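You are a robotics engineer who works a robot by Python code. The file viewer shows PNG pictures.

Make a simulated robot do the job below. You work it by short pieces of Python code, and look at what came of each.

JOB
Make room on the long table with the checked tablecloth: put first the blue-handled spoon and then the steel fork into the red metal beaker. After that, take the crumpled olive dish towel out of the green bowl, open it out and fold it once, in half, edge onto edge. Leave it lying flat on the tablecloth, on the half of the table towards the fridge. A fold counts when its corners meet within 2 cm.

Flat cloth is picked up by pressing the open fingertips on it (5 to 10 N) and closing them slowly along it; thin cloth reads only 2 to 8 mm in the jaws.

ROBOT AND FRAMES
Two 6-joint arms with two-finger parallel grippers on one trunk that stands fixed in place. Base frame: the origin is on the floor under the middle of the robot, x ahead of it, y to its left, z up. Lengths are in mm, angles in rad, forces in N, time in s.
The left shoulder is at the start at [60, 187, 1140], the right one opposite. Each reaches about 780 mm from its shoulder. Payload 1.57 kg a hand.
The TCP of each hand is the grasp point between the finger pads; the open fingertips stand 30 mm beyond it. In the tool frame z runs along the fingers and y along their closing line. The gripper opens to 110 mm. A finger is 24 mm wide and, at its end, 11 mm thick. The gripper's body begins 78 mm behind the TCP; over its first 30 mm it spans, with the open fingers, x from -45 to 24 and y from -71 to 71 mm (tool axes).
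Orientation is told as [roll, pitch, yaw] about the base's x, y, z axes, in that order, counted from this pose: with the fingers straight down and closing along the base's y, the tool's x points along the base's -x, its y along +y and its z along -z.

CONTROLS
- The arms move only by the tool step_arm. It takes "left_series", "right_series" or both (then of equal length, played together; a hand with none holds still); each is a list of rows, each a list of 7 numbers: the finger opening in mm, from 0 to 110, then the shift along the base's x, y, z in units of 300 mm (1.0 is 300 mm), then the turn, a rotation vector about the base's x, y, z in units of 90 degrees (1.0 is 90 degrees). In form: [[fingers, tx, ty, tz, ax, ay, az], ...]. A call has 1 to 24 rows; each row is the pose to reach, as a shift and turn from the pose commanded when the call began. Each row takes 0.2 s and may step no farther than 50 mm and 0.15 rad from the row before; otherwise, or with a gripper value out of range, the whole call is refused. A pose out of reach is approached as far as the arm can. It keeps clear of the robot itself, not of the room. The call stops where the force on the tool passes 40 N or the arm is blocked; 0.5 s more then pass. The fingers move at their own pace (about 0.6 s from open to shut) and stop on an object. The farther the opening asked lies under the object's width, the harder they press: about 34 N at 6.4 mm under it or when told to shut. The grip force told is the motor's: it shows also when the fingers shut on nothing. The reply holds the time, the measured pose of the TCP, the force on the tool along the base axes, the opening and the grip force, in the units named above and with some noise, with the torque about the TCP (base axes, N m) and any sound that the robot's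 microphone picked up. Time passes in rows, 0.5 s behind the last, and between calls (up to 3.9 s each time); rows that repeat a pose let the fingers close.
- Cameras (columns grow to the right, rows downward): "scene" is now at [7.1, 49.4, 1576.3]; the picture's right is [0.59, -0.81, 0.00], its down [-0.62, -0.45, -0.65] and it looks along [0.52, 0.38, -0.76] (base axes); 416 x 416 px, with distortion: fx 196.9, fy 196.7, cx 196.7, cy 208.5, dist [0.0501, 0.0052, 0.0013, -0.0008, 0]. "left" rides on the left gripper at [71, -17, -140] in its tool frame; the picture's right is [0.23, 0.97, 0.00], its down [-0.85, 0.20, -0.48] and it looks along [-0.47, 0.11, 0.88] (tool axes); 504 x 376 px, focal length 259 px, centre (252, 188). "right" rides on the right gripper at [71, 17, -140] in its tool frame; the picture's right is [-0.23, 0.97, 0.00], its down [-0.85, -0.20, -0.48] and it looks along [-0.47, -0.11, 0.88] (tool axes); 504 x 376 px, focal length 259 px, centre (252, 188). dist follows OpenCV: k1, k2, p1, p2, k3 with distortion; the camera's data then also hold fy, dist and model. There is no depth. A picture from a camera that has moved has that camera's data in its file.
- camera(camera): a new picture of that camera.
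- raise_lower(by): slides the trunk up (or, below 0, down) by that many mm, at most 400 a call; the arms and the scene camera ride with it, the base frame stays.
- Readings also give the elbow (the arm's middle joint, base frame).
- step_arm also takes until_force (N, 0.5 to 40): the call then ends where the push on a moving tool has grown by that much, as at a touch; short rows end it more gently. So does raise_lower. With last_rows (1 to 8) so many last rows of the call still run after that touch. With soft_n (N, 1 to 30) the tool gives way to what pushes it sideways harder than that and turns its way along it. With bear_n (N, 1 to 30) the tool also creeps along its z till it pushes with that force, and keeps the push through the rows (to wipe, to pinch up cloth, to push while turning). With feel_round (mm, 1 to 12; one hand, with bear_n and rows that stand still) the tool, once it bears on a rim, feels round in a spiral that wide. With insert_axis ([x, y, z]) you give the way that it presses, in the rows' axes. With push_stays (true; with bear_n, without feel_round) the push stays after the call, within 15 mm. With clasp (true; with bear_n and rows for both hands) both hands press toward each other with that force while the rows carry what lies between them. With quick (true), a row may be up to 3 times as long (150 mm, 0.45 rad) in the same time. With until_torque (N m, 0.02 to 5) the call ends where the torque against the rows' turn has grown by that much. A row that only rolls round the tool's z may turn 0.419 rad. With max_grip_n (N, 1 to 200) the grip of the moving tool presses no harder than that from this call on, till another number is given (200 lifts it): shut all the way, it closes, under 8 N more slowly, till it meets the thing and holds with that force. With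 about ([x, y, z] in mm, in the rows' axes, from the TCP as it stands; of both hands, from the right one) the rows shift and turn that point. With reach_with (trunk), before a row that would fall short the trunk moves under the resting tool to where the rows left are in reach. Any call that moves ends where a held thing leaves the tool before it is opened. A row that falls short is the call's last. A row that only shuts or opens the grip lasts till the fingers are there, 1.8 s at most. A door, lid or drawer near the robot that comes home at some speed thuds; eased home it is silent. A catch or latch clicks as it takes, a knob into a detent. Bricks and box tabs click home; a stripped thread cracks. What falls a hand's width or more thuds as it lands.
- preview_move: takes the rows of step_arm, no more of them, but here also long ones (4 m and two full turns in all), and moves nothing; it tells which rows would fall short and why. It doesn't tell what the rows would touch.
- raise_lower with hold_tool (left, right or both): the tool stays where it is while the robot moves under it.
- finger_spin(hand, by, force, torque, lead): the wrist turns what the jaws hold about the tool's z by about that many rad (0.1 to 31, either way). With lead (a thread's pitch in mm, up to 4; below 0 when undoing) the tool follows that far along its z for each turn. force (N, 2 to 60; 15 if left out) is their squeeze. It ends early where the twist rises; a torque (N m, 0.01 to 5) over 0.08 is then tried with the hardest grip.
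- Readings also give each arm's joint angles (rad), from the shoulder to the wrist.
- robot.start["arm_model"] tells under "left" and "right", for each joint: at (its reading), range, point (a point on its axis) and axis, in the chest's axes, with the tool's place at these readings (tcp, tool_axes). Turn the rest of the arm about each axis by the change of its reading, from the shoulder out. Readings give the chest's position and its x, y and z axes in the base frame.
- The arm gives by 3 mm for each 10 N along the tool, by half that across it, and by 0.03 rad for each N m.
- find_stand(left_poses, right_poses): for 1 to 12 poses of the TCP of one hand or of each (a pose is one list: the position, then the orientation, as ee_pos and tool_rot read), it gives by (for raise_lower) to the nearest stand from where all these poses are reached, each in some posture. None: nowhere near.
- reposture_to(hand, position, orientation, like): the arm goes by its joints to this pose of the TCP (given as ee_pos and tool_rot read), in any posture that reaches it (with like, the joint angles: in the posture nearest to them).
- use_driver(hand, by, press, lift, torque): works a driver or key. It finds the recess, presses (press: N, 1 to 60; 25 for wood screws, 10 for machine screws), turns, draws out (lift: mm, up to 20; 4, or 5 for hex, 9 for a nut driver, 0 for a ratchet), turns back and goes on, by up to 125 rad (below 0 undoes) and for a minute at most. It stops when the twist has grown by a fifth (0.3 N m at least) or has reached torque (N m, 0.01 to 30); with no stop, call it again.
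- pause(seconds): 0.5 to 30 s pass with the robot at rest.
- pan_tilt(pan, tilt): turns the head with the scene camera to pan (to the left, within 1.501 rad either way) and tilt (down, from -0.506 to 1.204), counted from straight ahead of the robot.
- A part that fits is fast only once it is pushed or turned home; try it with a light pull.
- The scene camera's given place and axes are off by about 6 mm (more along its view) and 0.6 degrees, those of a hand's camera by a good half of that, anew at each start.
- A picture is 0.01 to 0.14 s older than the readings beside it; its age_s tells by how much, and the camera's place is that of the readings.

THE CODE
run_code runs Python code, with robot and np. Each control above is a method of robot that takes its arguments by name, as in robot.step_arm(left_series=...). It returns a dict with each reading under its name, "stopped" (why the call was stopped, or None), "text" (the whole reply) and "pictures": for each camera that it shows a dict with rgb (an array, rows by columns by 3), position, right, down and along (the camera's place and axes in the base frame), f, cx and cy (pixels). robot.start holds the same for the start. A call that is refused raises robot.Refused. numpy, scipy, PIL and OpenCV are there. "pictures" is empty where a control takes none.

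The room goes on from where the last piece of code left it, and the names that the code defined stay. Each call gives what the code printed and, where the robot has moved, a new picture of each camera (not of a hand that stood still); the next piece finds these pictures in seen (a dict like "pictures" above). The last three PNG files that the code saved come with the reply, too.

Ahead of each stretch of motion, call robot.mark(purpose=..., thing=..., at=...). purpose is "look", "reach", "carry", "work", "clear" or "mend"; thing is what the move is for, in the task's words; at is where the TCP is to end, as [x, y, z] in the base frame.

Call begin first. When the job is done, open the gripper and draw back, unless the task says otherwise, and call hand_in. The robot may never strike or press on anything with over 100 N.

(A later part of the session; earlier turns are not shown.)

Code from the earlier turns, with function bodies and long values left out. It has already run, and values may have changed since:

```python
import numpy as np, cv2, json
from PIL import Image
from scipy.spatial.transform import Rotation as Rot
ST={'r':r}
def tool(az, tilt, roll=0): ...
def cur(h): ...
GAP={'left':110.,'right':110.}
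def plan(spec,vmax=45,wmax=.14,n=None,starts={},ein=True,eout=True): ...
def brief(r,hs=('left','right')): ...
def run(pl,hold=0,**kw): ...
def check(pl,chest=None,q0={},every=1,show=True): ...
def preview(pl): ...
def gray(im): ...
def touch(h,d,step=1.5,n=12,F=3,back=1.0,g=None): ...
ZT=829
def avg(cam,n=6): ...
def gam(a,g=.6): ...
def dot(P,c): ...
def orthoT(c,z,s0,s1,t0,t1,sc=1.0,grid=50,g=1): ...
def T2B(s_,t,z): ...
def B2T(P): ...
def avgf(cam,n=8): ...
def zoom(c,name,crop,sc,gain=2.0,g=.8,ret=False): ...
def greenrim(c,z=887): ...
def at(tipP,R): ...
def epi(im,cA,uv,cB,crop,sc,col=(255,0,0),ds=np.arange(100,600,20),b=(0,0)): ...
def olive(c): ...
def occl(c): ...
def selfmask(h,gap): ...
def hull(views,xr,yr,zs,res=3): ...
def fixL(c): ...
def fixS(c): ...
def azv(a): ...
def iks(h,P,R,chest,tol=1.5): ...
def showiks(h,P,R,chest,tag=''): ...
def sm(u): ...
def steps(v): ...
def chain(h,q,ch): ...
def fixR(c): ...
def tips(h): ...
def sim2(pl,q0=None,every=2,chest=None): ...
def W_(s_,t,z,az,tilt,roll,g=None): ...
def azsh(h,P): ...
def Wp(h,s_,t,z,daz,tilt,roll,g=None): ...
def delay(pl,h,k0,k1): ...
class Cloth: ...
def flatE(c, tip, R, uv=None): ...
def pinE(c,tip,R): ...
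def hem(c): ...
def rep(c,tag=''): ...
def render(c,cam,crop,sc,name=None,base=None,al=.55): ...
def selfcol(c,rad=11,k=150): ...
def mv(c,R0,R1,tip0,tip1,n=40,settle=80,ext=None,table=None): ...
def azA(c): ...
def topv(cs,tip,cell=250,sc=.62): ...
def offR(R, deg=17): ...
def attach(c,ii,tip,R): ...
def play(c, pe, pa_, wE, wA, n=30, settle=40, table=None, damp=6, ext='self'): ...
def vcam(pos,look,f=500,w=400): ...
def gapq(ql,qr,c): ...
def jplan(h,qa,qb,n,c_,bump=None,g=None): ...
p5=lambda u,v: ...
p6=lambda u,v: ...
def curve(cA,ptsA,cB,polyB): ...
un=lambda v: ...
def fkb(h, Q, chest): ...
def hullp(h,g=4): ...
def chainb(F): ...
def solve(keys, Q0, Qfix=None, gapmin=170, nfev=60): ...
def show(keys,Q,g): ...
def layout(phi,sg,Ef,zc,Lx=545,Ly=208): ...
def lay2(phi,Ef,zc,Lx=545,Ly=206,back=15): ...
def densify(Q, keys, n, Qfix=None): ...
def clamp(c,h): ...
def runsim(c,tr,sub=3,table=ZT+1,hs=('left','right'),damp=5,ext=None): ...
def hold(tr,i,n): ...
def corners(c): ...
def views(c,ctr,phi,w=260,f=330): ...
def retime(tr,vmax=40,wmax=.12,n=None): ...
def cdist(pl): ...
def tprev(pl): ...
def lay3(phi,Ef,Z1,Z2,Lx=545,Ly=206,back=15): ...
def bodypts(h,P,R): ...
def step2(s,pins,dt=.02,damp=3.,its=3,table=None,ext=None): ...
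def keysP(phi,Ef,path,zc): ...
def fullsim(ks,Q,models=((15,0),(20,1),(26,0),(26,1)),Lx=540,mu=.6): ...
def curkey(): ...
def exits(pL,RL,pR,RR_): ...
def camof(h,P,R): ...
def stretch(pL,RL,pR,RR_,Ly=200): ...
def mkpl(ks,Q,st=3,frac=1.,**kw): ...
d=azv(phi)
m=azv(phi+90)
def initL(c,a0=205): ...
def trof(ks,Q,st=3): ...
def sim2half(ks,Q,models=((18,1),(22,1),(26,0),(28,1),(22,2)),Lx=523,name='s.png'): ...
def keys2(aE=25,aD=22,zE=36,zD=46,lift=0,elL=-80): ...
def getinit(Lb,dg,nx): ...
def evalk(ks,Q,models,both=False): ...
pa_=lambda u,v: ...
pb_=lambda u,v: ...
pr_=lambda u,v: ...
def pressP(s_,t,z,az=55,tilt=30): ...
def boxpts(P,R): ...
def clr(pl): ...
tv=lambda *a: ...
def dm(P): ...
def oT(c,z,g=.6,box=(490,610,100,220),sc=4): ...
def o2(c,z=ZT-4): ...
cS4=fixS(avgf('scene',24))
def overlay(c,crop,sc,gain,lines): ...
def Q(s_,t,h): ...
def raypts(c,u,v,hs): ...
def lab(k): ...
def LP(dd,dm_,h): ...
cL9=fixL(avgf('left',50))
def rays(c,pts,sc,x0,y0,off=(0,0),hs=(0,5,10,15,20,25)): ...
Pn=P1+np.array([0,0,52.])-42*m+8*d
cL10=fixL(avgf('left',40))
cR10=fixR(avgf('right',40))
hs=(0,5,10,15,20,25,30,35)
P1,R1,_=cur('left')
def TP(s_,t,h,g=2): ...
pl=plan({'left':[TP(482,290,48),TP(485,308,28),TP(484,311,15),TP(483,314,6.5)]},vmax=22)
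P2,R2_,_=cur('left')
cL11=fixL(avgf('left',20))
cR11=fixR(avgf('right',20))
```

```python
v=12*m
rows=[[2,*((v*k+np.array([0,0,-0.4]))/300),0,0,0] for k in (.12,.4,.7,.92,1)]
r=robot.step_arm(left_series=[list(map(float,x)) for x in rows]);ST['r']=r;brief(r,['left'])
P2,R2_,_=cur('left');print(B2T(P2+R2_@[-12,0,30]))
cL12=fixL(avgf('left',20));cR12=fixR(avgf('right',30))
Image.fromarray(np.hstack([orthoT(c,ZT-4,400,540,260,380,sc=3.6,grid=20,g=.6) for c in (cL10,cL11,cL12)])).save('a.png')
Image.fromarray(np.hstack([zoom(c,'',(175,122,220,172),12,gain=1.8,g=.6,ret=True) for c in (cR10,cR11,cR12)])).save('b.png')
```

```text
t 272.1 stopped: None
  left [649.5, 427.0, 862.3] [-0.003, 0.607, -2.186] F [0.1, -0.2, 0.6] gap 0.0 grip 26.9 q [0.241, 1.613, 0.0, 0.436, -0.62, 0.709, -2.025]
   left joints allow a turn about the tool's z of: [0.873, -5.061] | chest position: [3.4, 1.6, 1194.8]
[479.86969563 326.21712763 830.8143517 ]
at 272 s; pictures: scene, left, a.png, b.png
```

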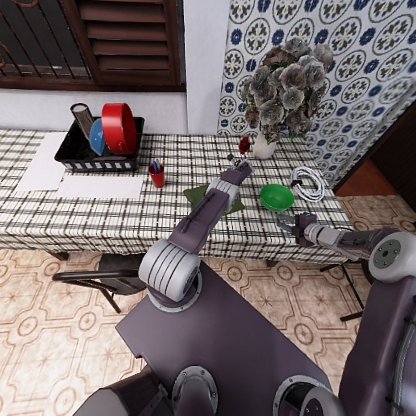

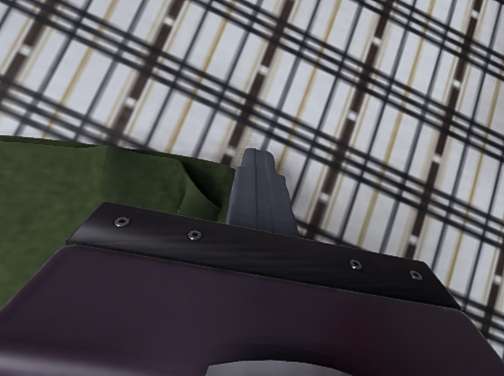

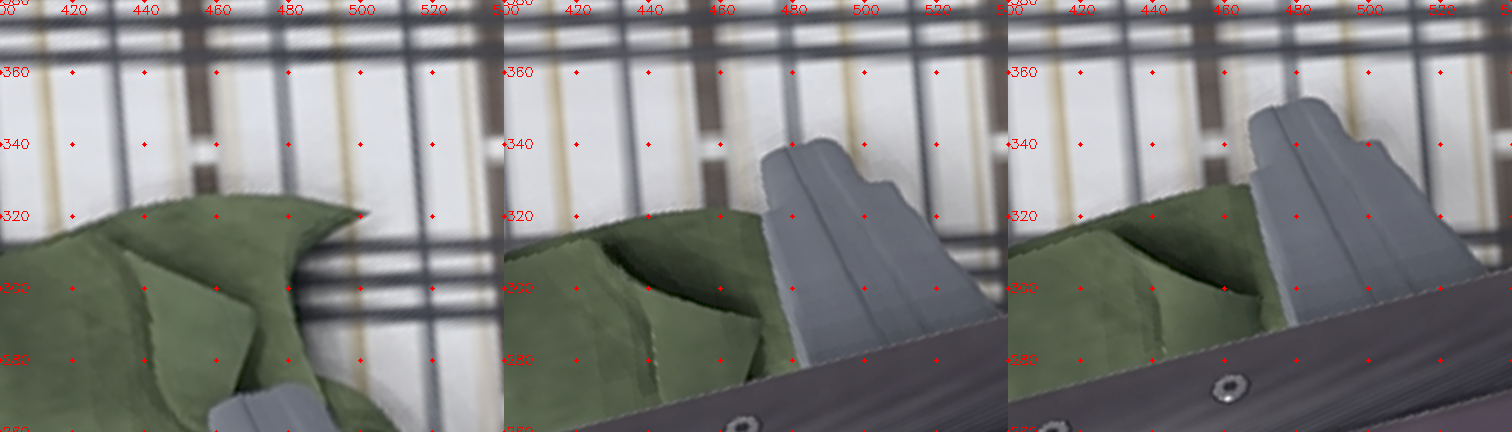

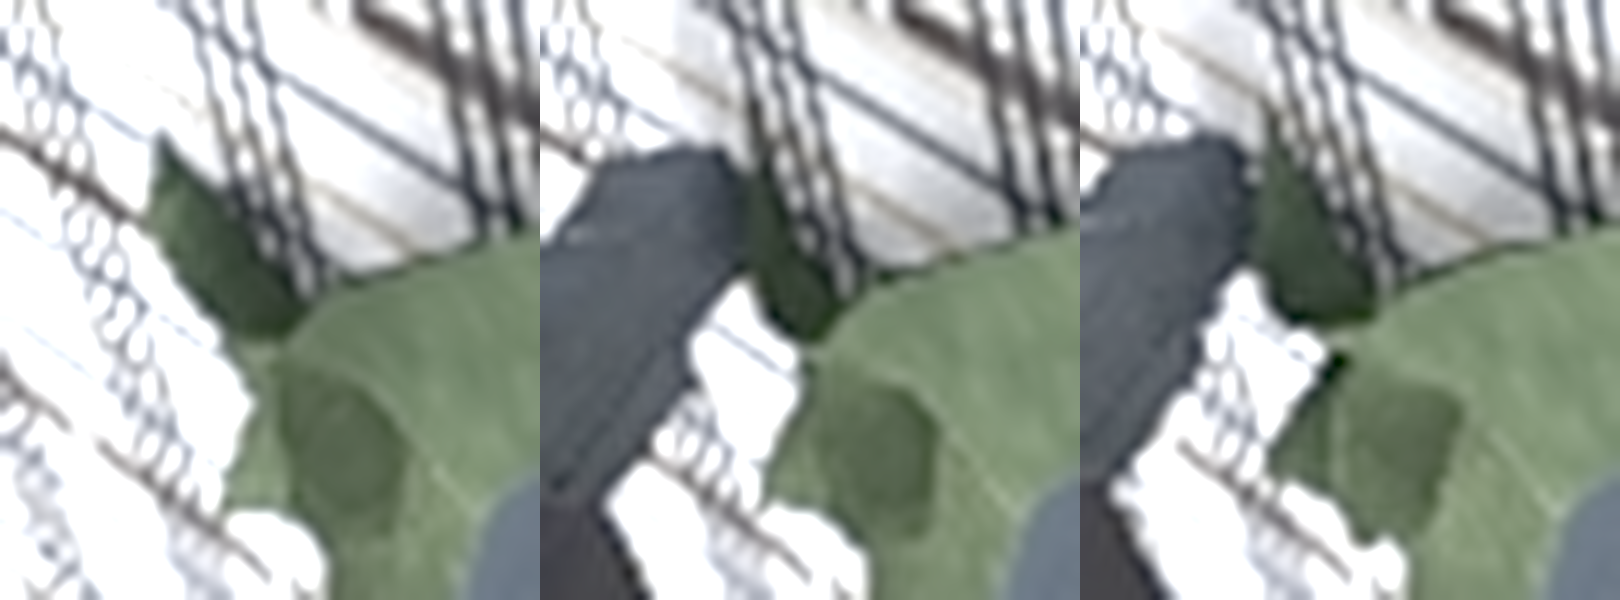

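```python
P1,R1,_=cur('left')
ab=R1@np.array([-12,0,30.])
ax=Rot.from_matrix(tool(55,41,180)@tool(55,35,180).T).as_rotvec()
v=12*m+1*d
rows=[[2,*((v*k+np.array([0,0,-0.3*k]))/300),*(ax*k/(np.pi/2))] for k in (.12,.35,.6,.82,.95,1)]
rows=[list(map(float,x)) for x in rows]
r=robot.step_arm(left_series=rows,about=[float(x) for x in ab]);ST['r']=r;brief(r,['left'])
P2,R2_,_=cur('left');print(B2T(P2+R2_@[-12,0,30]))
cL13=fixL(avgf('left',20));cR13=fixR(avgf('right',30))
Image.fromarray(np.hstack([orthoT(c,ZT-4,380,540,260,380,sc=4,grid=20,g=.6) for c in (cL12,cL13)])).save('a.png')
Image.fromarray(np.hstack([zoom(c,'',(175,118,255,178),9,gain=1.6,g=.6,ret=True) for c in (cR12,cR13)])).save('b.png')
```

```text
t 273.7 stopped: None
  left [654.1, 433.4, 859.6] [-0.005, 0.713, -2.183] F [-0.6, -0.4, 0.3] gap 0.0 grip 26.6 q [0.225, 1.602, 0.0, 0.538, -0.867, 0.618, -1.778]
   left joints allow a turn about the tool's z of: [1.222, -4.712] | chest position: [3.7, 1.8, 1194.8]
[477.01486924 337.0172293  829.05892366]
at 274 s; pictures: scene, left, a.png, b.png
```

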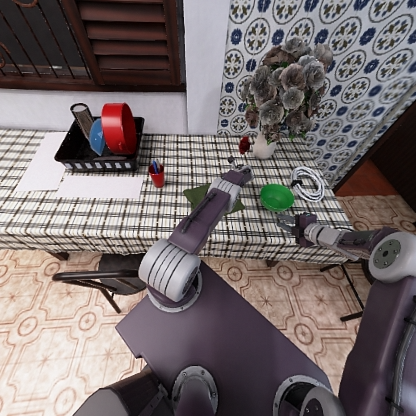

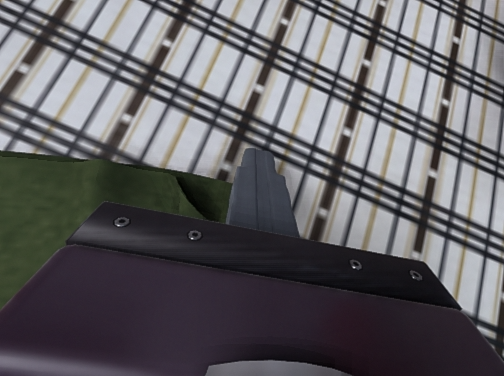

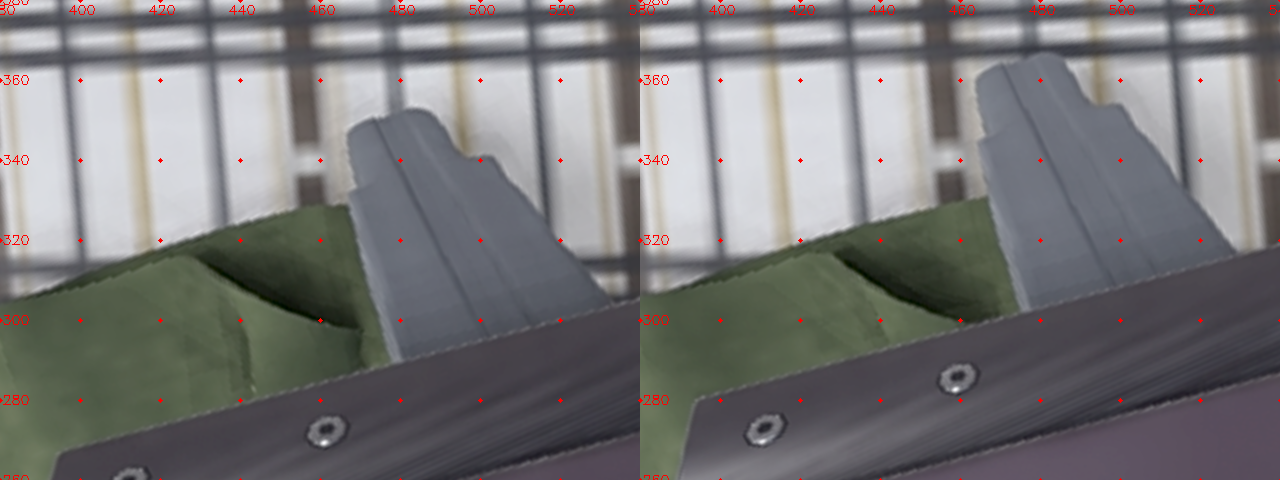

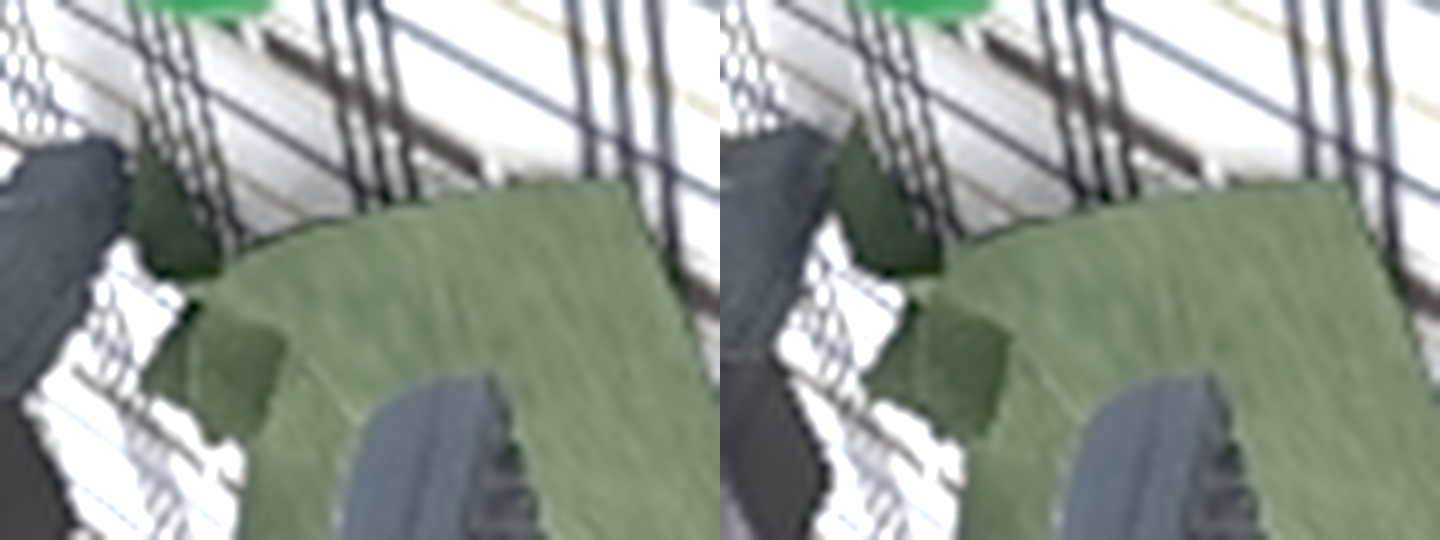

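```python
P1,R1,_=cur('left')
Pn,Rn=pressP(488,312,ZT+36,8,35)
robot.mark(purpose="mend",thing="olive dish towel (pinch the lower far corner)",at=[float(x) for x in pressP(488,312,ZT+2,8,35)[0]])
pl=plan({'left':[(P1+np.array([0,0,18.]),R1,10),(P1+np.array([-3,-4,36.]),tool(40,39,180),30),(Pn,Rn,42)]},vmax=20)
print(len(pl['left'][0]),tprev(pl))
for p,R in zip(*pl['left'][:2]): print(B2T(p+R@[-12,0,30]).round(0))
```

```text
10 left hand would fall short: row 7, 8, 9 (row 7: joint 6 at its end (1 is at the shoulder); short by 3.0 mm and 0.122 rad; another posture of the arm reaches the last pose; with reach_with the robot looks for a place from which the rows are in reach)
[477. 337. 829.]
[477. 337. 845.]
[478. 336. 856.]
[480. 333. 864.]
[482. 330. 865.]
[483. 326. 865.]
[485. 322. 865.]
[486. 317. 865.]
[487. 314. 865.]
[488. 312. 865.]
at 274 s; pictures: scene
```

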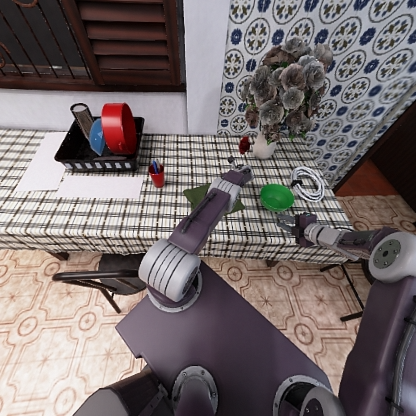

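```python
print([j.get('range') for j in robot.start['arm_model']['left']['joints']] if isinstance(robot.start['arm_model']['left'],dict) and 'joints' in robot.start['arm_model']['left'] else robot.start['arm_model']['left'])
for az,tl in [(8,25),(8,30),(8,42),(8,50),(15,30),(15,40),(15,48),(25,35),(25,45),(30,40)]:
    Pn,Rn=pressP(488,312,ZT+36,az,tl);Pe,_=pressP(488,312,ZT+1,az,tl);Pf,_=pressP(490,332,ZT+20,az,tl)
    pl=plan({'left':[(P1+np.array([0,0,18.]),R1,10),(Pn,Rn,42),(Pe,Rn,42),(Pf,Rn,42)]},vmax=25)
    print(az,tl,len(pl['left'][0]),tprev(pl)[:200])
```

```text
{'at': [0.66514, 0.35901, 0.0, 0.96534, -0.00017, 1.81706, -0.6648], 'range': [[-2.25147, 2.25147], [-0.31416, 2.70526], [0.0, 0.0], [0.03491, 2.56563], [-2.86234, 2.86234], [-0.95993, 2.00713], [-3.00197, 3.00197]], 'point': [[58.9, 186.2, -99.4], [58.8, 186.0, 0.6], [82.5, 204.5, 80.9], [162.2, 267.0, 256.5], [217.1, 310.0, 308.6], [347.4, 412.3, 350.6], [347.5, 412.4, 280.6]], 'axis': [[-0.001, -0.0012, 1.0], [-0.6172, 0.7868, 0.0003], [0.0, 0.0, 0.0], [-0.6172, 0.7868, 0.0003], [-0.7628, -0.5983, -0.2454], [-0.6172, 0.7868, 0.0004], [-0.0011, -0.0014, 1.0]], 'slides': [False, False, False, False, False, False, False], 'tcp': [347.7, 412.6, 107.6], 'tool_axes': [[-1.0, -0.0004, -0.0011], [-0.0004, 1.0, 0.0014], [0.0011, 0.0014, -1.0]]}
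8 25 11 left hand would fall short: row 6, 7, 8, 9, 10 (row 6: joint 6 at its end (1 is at the shoulder); short by 1.0 mm and 0.052 rad; no clear posture reaches the last pose from here; it does with the tool
8 30 11 left hand would fall short: row 7, 8, 9, 10 (row 7: joint 6 at its end (1 is at the shoulder); short by 3.0 mm and 0.175 rad; another posture of the arm reaches the last pose; with reach_with the robo
8 42 11 left hand would fall short: row 6, 7, 8, 9, 10 (row 6: the arm can't take that pose from this posture; short by 4.0 mm and 0.105 rad; another posture of the arm reaches the last pose; with reach_with 
8 50 11 left hand would fall short: row 6, 7, 8, 9, 10 (row 6: joint 4 at its end (1 is at the shoulder); short by 5.0 mm and 0.105 rad; another posture of the arm reaches the last pose; with reach_with the r
15 30 10 left hand would fall short: row 6, 7, 8, 9 (row 6: joint 6 at its end (1 is at the shoulder); short by 1.0 mm and 0.052 rad; another posture of the arm reaches the last pose; with reach_with the robot
15 40 10 left hand would fall short: row 6, 7, 8, 9 (row 6: the arm can't take that pose from this posture; short by 2.0 mm and 0.052 rad; another posture of the arm reaches the last pose; with reach_with the 
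15 48 10 left hand would fall short: row 6, 7, 8, 9 (row 6: joint 4 at its end (1 is at the shoulder); short by 4.0 mm and 0.105 rad; another posture of the arm reaches the last pose; with reach_with the robot
25 35 9 every row is in reach
25 45 9 every row is in reach
30 40 8 every row is in reach
at 274 s; pictures: scene
```

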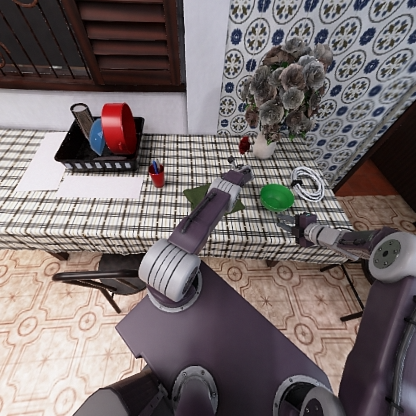

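```python
Pn,Rn=pressP(490,312,ZT+34,26,35)
pl=plan({'left':[(P1+np.array([0,0,18.]),R1,10),(P1+np.array([-2,-5,34.]),tool(45,39,180),28),(Pn,Rn,40)]},vmax=20)
print(len(pl['left'][0]),tprev(pl))
r=run(pl)
cL14=fixL(avgf('left',30));cR14=fixR(avgf('right',30))
Image.fromarray(orthoT(cL14,ZT-4,400,560,240,380,sc=6,grid=20,g=.6)).save('a.png')
zoom(cR14,'b.png',(175,118,235,178),14,gain=1.8,g=.6)
print(B2T(cL14['position']))
```

```text
7 every row is in reach
t 275.6 stopped: None
  left [641.6, 413.1, 894.7] [0.004, 0.614, -2.687] F [-0.6, -0.2, 0.0] gap 39.8 grip 0.2 q [0.349, 1.258, 0.0, 1.105, -0.33, 0.176, -2.731]
   left joints allow a turn about the tool's z of: [0.349, -5.76] | chest position: [3.3, 1.0, 1195.2]
[ 466.9471  287.1448 1052.    ]
at 276 s; pictures: scene, left, a.png, b.png
```

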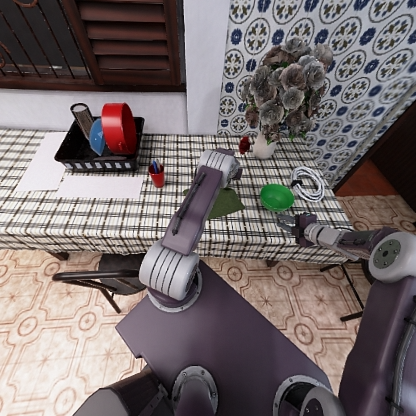

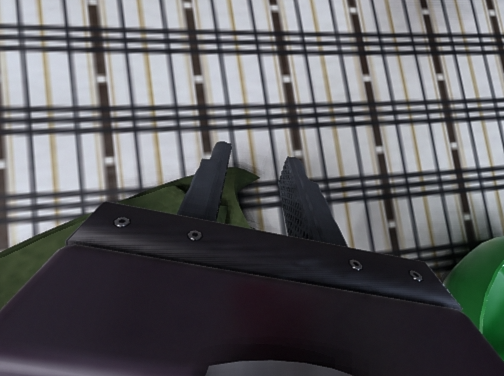

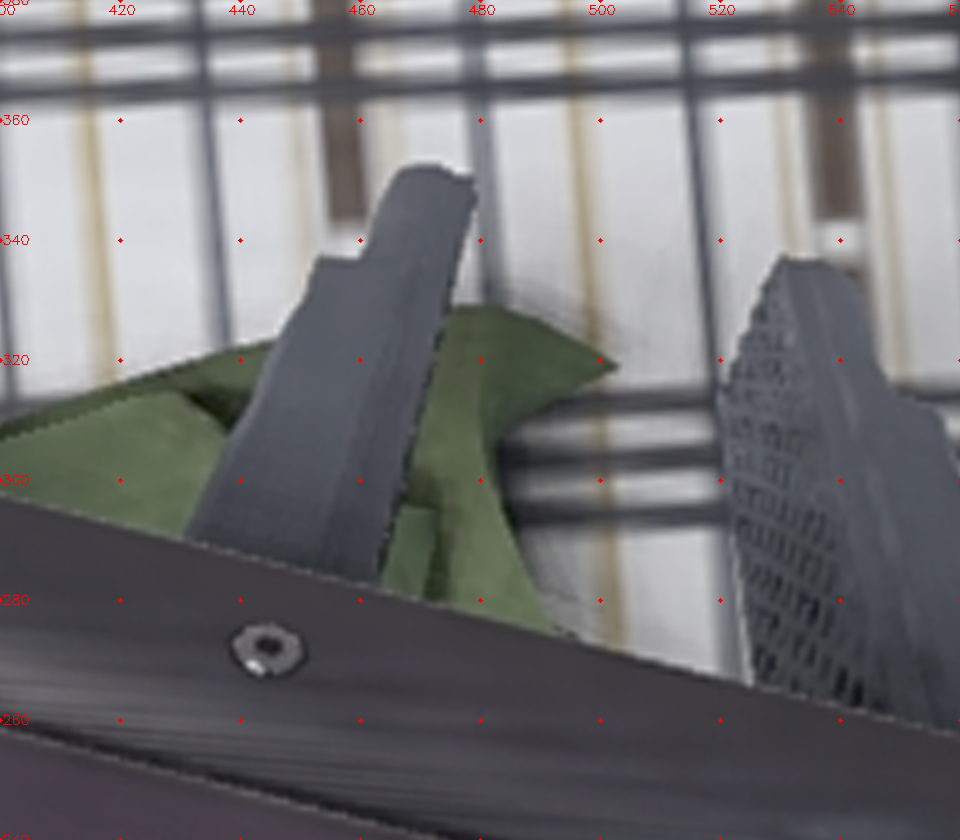

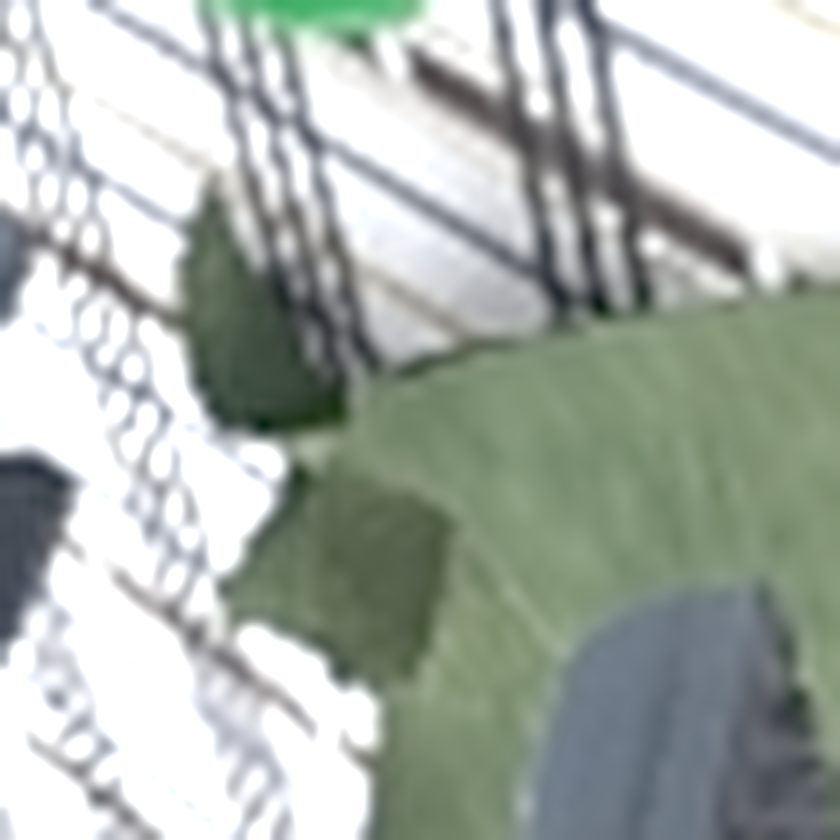

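```python
P1,R1,_=cur('left')
Pg,Rg=pressP(485,317,ZT+3.5,26,35)
Pm,_=pressP(486,317,ZT+20,26,35)
robot.mark(purpose="mend",thing="olive dish towel (pinch the lower far corner)",at=[float(x) for x in Pg])
pl=plan({'left':[(Pm,Rg,43),(Pg,Rg,43)]},vmax=9)
print(len(pl['left'][0]),tprev(pl))
r=run(pl,until_force=4)
P2,R2_,_=cur('left');print(B2T(P2+R2_@[-12,0,30]))
cL15=fixL(avgf('left',20));cR15=fixR(avgf('right',20))
Image.fromarray(orthoT(cL15,ZT-4,400,560,240,380,sc=6,grid=20,g=.6)).save('a.png')
zoom(cR15,'b.png',(175,118,235,178),14,gain=1.8,g=.6)
```

```text
7 every row is in reach
t 277.3 stopped: None
  left [642.8, 420.2, 865.8] [0.004, 0.61, -2.689] F [0.6, 0.2, 0.1] gap 42.5 grip 0.0 q [0.361, 1.358, 0.0, 1.007, -0.29, 0.173, -2.779]
   left joints allow a turn about the tool's z of: [0.175, -5.76] | chest position: [3.4, 1.1, 1195.2]
[484.59458157 316.81309203 834.33634666]
at 277 s; pictures: scene, left, a.png, b.png
```

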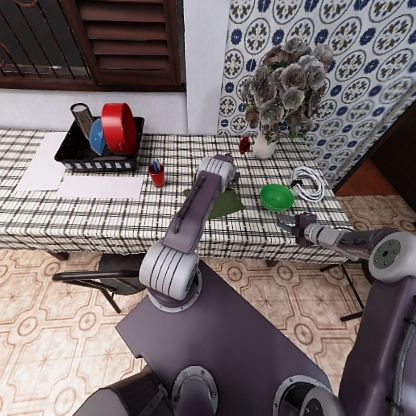

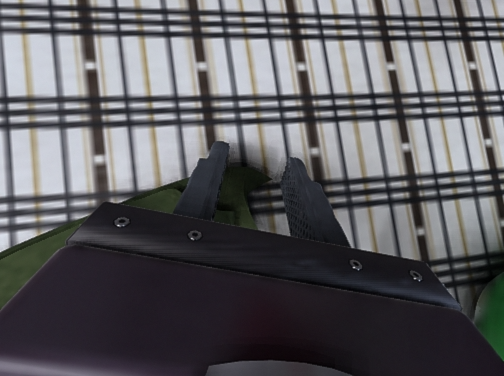

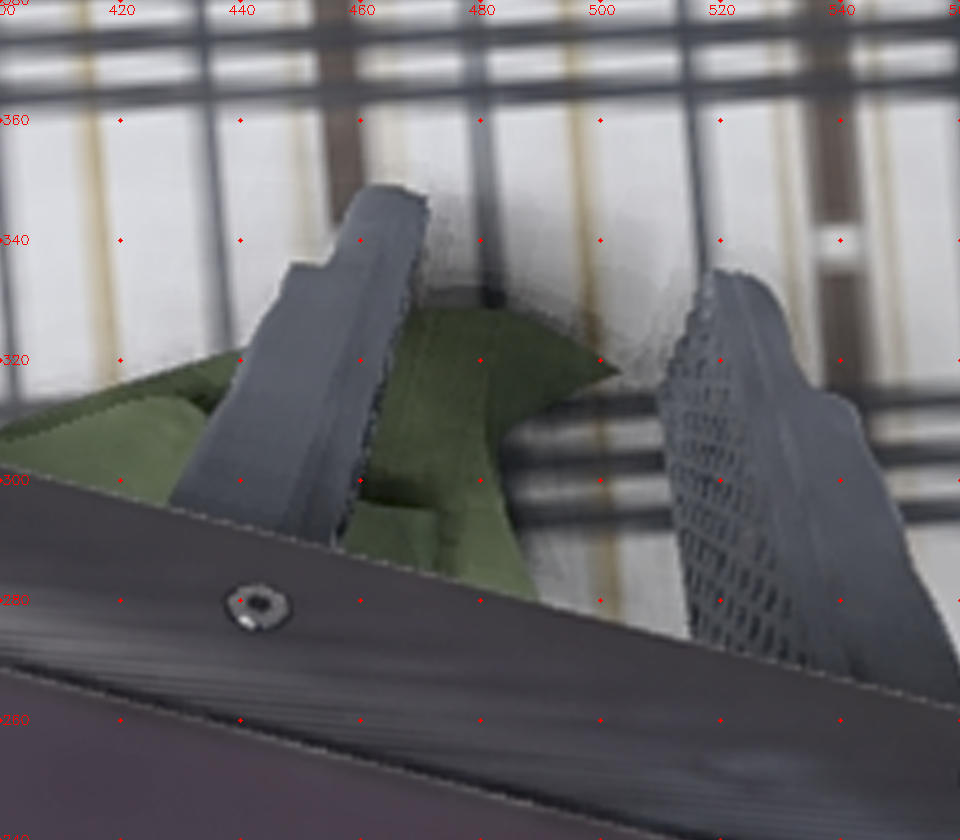

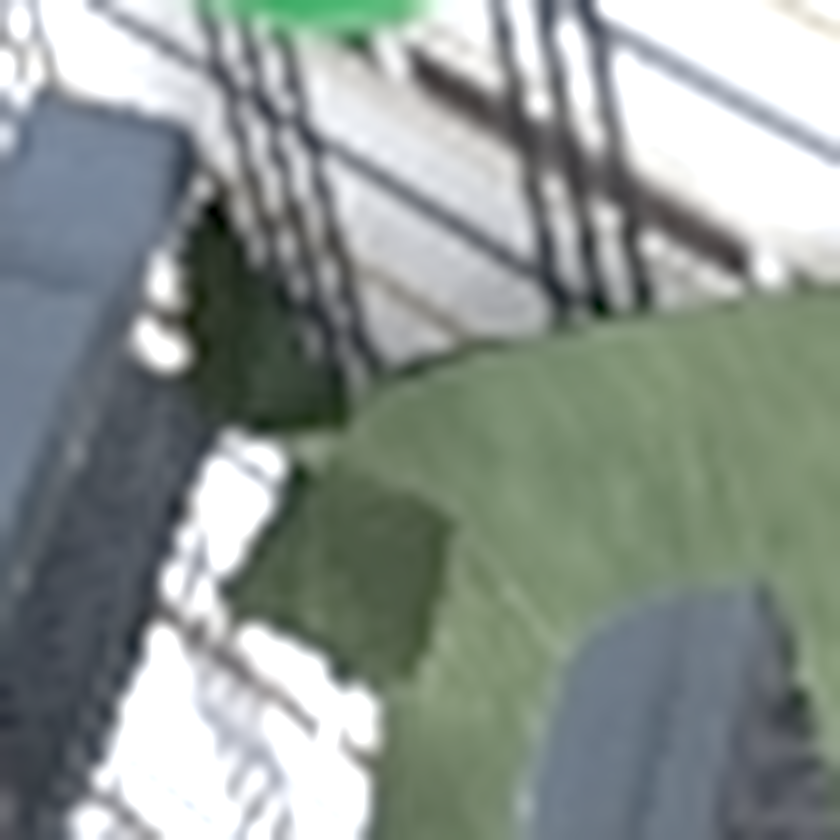

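```python
rows=[[g,0,0,z/300,0,0,0] for g,z in[(41,-1.5),(35,-2.5),(27,-2.5),(19,-2.5),(11,-2.5),(4,-2.5),(0,-2.5),(0,-2.5)]]
r=robot.step_arm(left_series=[list(map(float,x)) for x in rows]);ST['r']=r;GAP['left']=0;brief(r,['left'])
cL16=fixL(avgf('left',10));cR16=fixR(avgf('right',10))
Image.fromarray(orthoT(cL16,ZT-4,400,560,240,380,sc=5,grid=20,g=.6)).save('a.png')
zoom(cR16,'b.png',(175,118,235,178),12,gain=1.8,g=.6)
```

```text
t 285.5 stopped: None
  left [643.5, 419.7, 862.1] [0.005, 0.607, -2.689] F [-1.2, 0.7, 3.3] gap 1.6 grip 33.7 q [0.361, 1.374, 0.0, 0.986, -0.271, 0.182, -2.798]
   left joints allow a turn about the tool's z of: [0.175, -5.76] | chest position: [2.9, 0.9, 1195.2]
at 286 s; pictures: scene, left, a.png, b.png
```

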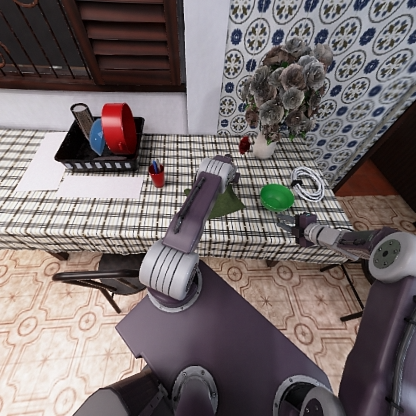

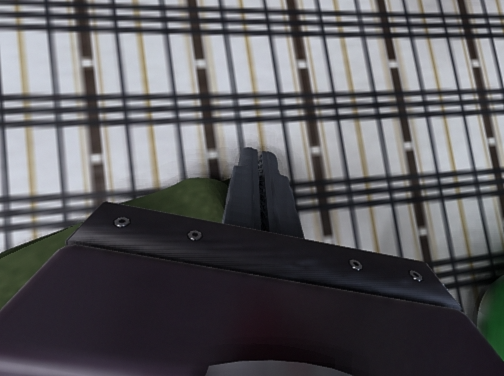

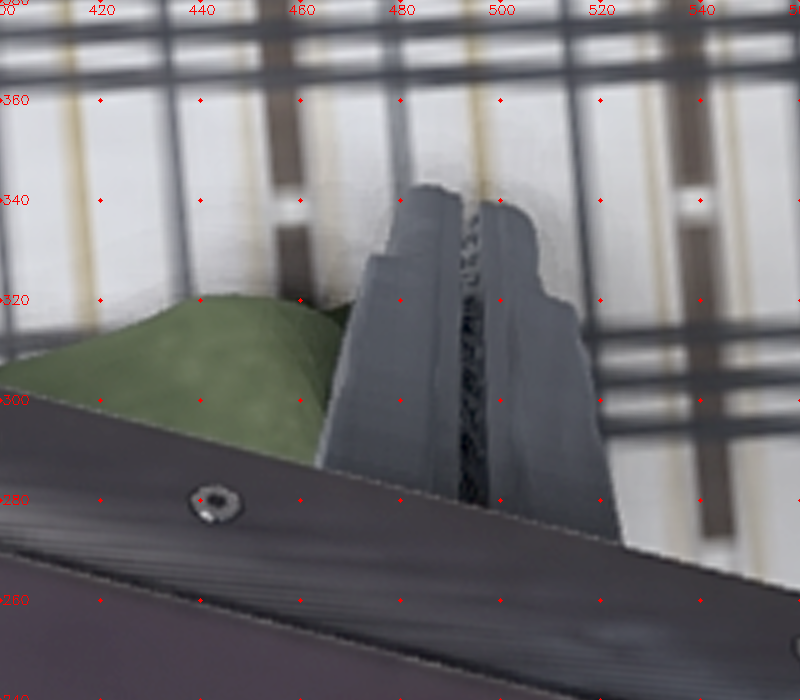

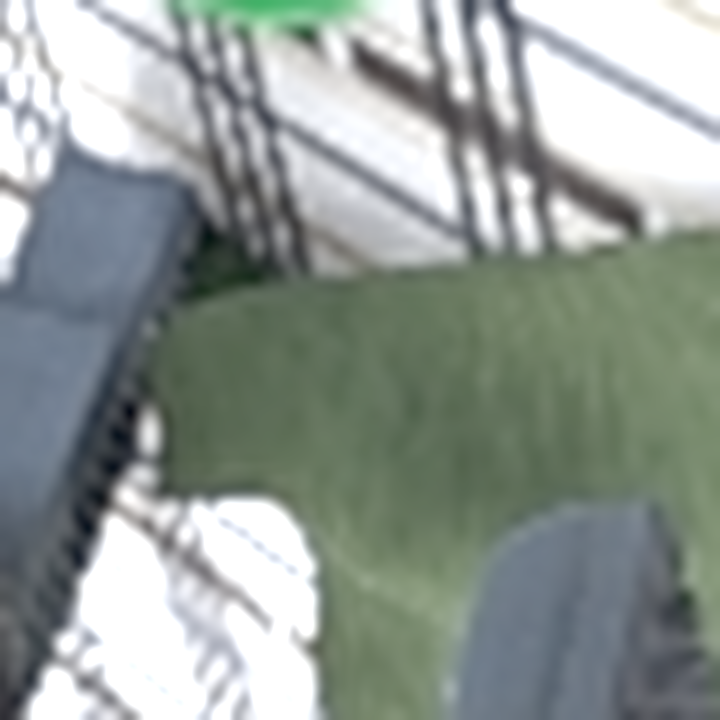

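```python
P1,R1,_=cur('left')
Pn=P1+15*m-3*d+np.array([0,0,33.])
robot.mark(purpose="mend",thing="olive dish towel (pull the lower far corner out)",at=[float(x) for x in Pn])
pl=plan({'left':[(P1+4*m-1*d+np.array([0,0,15.]),R1,0),(Pn,R1,0)]},vmax=8)
print(len(pl['left'][0]),tprev(pl))
r=run(pl)
P2,R2_,_=cur('left');print(B2T(P2+R2_@[-12,0,30]))
cL17=fixL(avgf('left',20));cR17=fixR(avgf('right',30))
Image.fromarray(orthoT(cL17,ZT-4,360,560,240,380,sc=5,grid=20,g=.6)).save('a.png')
zoom(cR17,'b.png',(160,118,260,178),10,gain=1.6,g=.6)
```

```text
8 every row is in reach
t 287.5 stopped: None
  left [648.4, 434.3, 896.1] [0.005, 0.607, -2.687] F [0.1, -0.1, -0.6] gap 1.6 grip 34.2 q [0.384, 1.312, 0.0, 0.97, -0.141, 0.253, -2.946]
   left joints allow a turn about the tool's z of: [0.0, -5.934] | chest position: [3.3, 1.1, 1195.2]
[477.40645131 330.0823522  864.61454883]
at 287 s; pictures: scene, left, a.png, b.png
```

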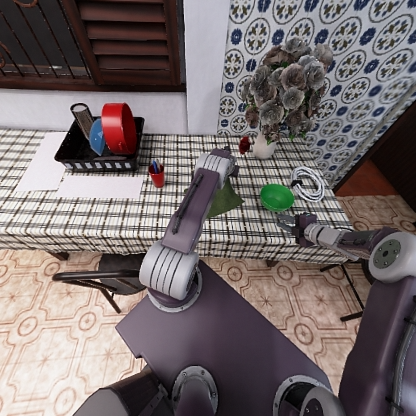

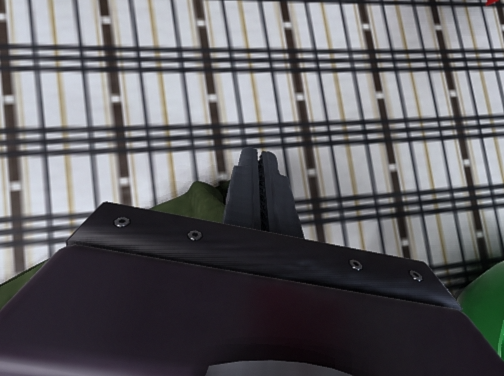

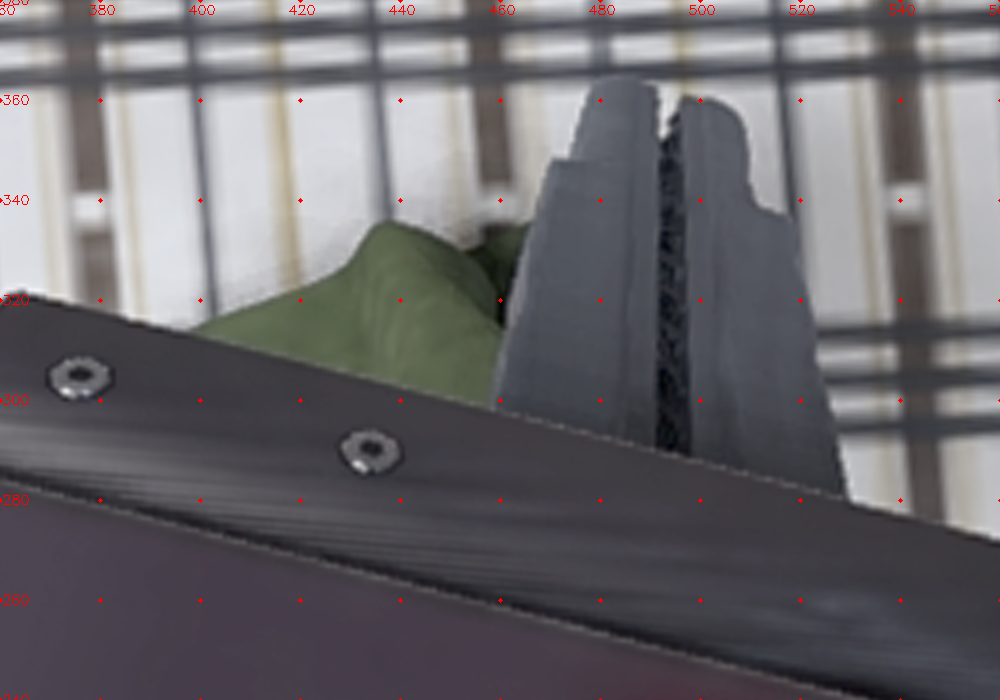

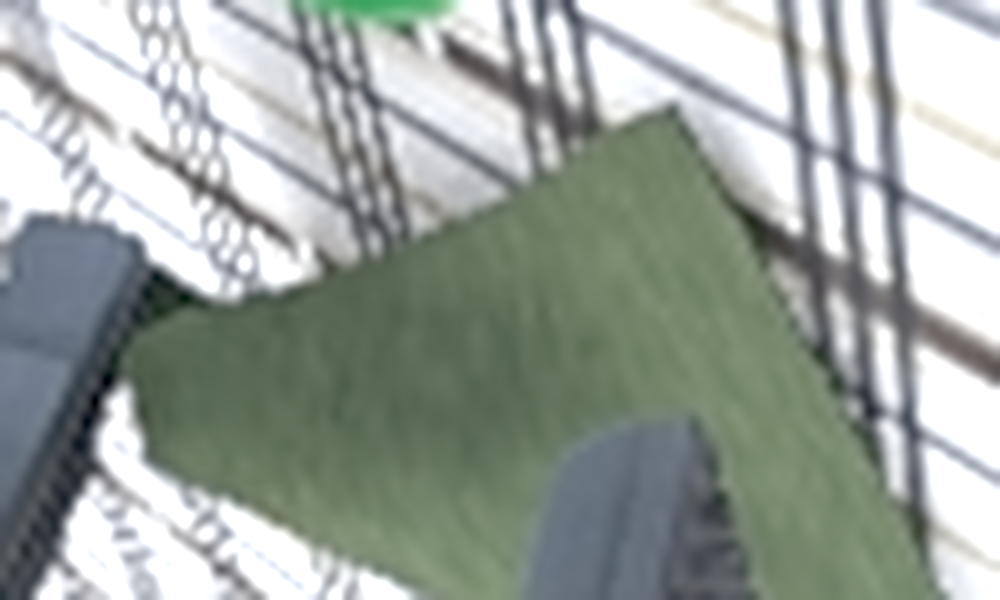

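```python
cS17=fixS(avgf('scene',24))
box=(420,620,80,300)
Image.fromarray(np.hstack([orthoT(c,ZT-3,*box,sc=2.5,grid=20,g=.6) for c in (cR14,cR16,cR17)])).save('a.png')
Image.fromarray(np.hstack([orthoT(c,ZT,200,640,20,380,sc=1.8,grid=40,g=.7) for c in (cS4,cS17)])).save('b.png')
zoom(cR17,'c.png',(150,110,330,260),6,gain=1.5,g=.6)
```

```text
at 287 s; pictures: a.png, b.png, c.png
```

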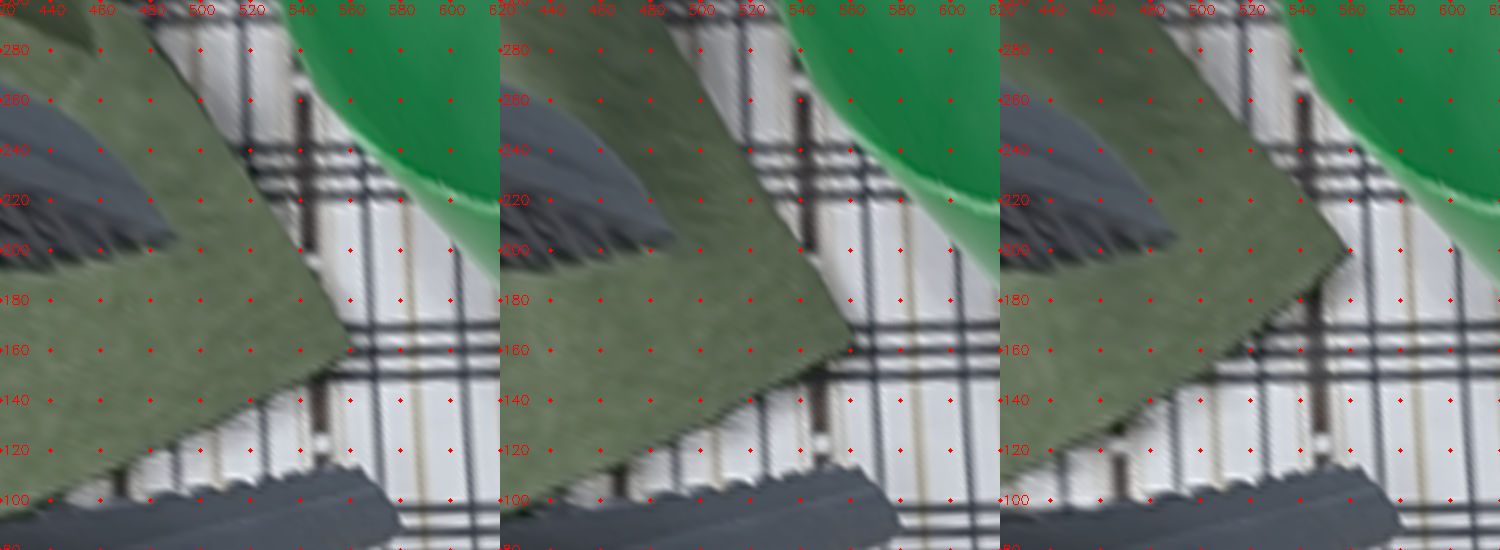

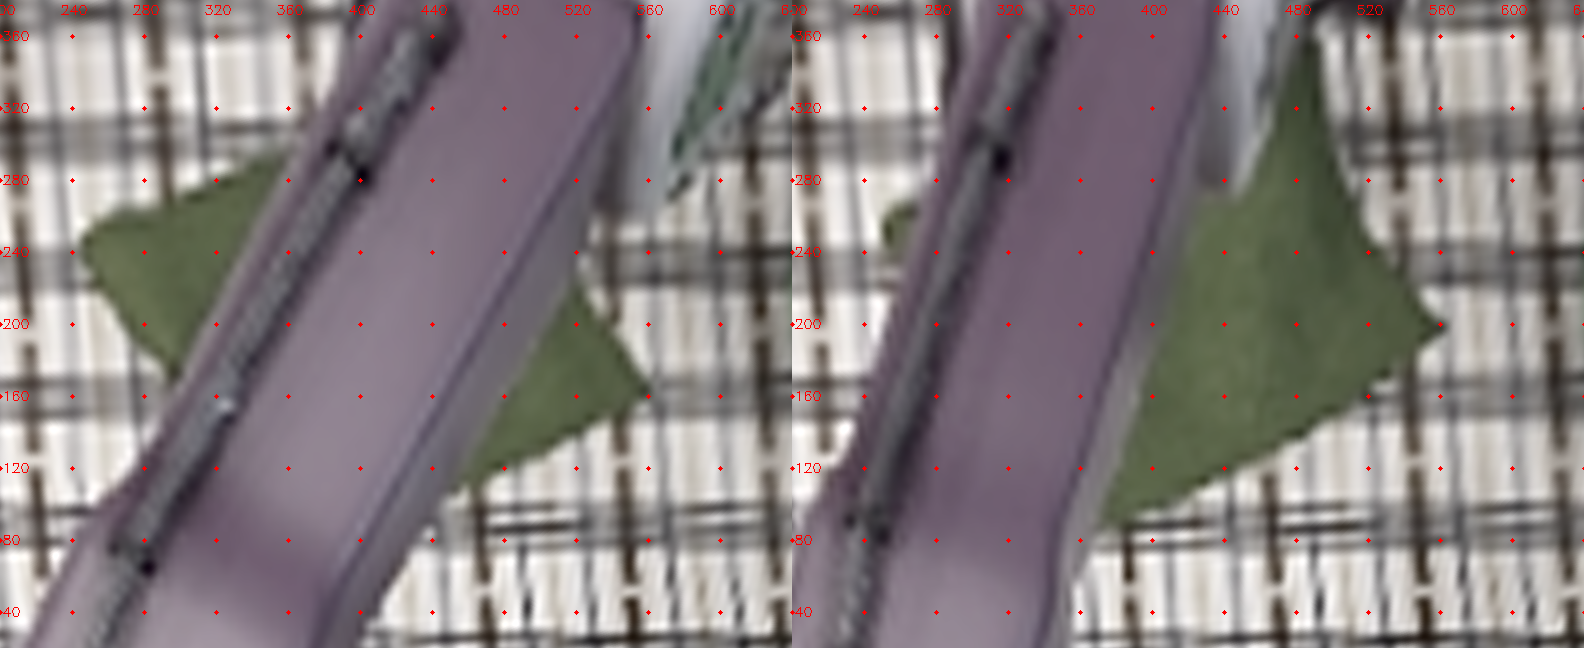

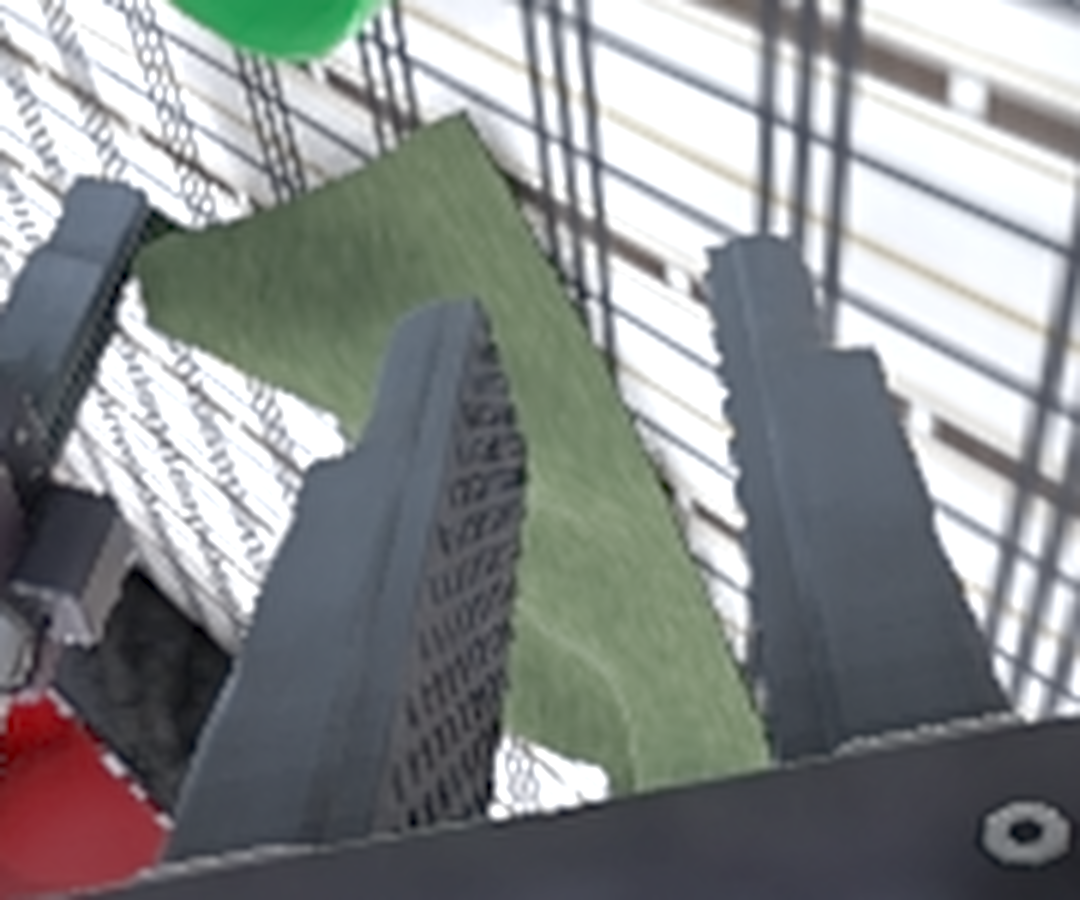

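```python
P1,R1,_=cur('left')
Pn=P1-27*m-24*d+np.array([0,0,36.])
robot.mark(purpose="mend",thing="olive dish towel (free the tucked strip)",at=[float(x) for x in Pn])
pl=plan({'left':[(P1-12*m-10*d+np.array([0,0,19.]),R1,0),(Pn,R1,0)]},vmax=12)
print(len(pl['left'][0]),tprev(pl))
r=run(pl)
P2,R2_,_=cur('left');print(B2T(P2+R2_@[-12,0,30]))
cL18=fixL(avgf('left',20));cR18=fixR(avgf('right',30));cS18=fixS(avgf('scene',16))
zoom(cR18,'a.png',(140,110,260,200),9,gain=1.7,g=.6)
Image.fromarray(orthoT(cS18,ZT,200,640,20,420,sc=2,grid=40,g=.7)).save('b.png')
```

```text
8 every row is in reach
t 289.2 stopped: None
  left [613.7, 423.6, 931.2] [0.005, 0.607, -2.687] F [0.6, 0.4, 0.0] gap 1.6 grip 34.0 q [0.389, 1.091, 0.0, 1.323, -0.26, 0.122, -2.829]
   left joints allow a turn about the tool's z of: [0.349, -5.934] | chest position: [3.1, 1.1, 1195.2]
[463.24515131 296.6460522  899.71454883]
at 289 s; pictures: scene, left, a.png, b.png
```

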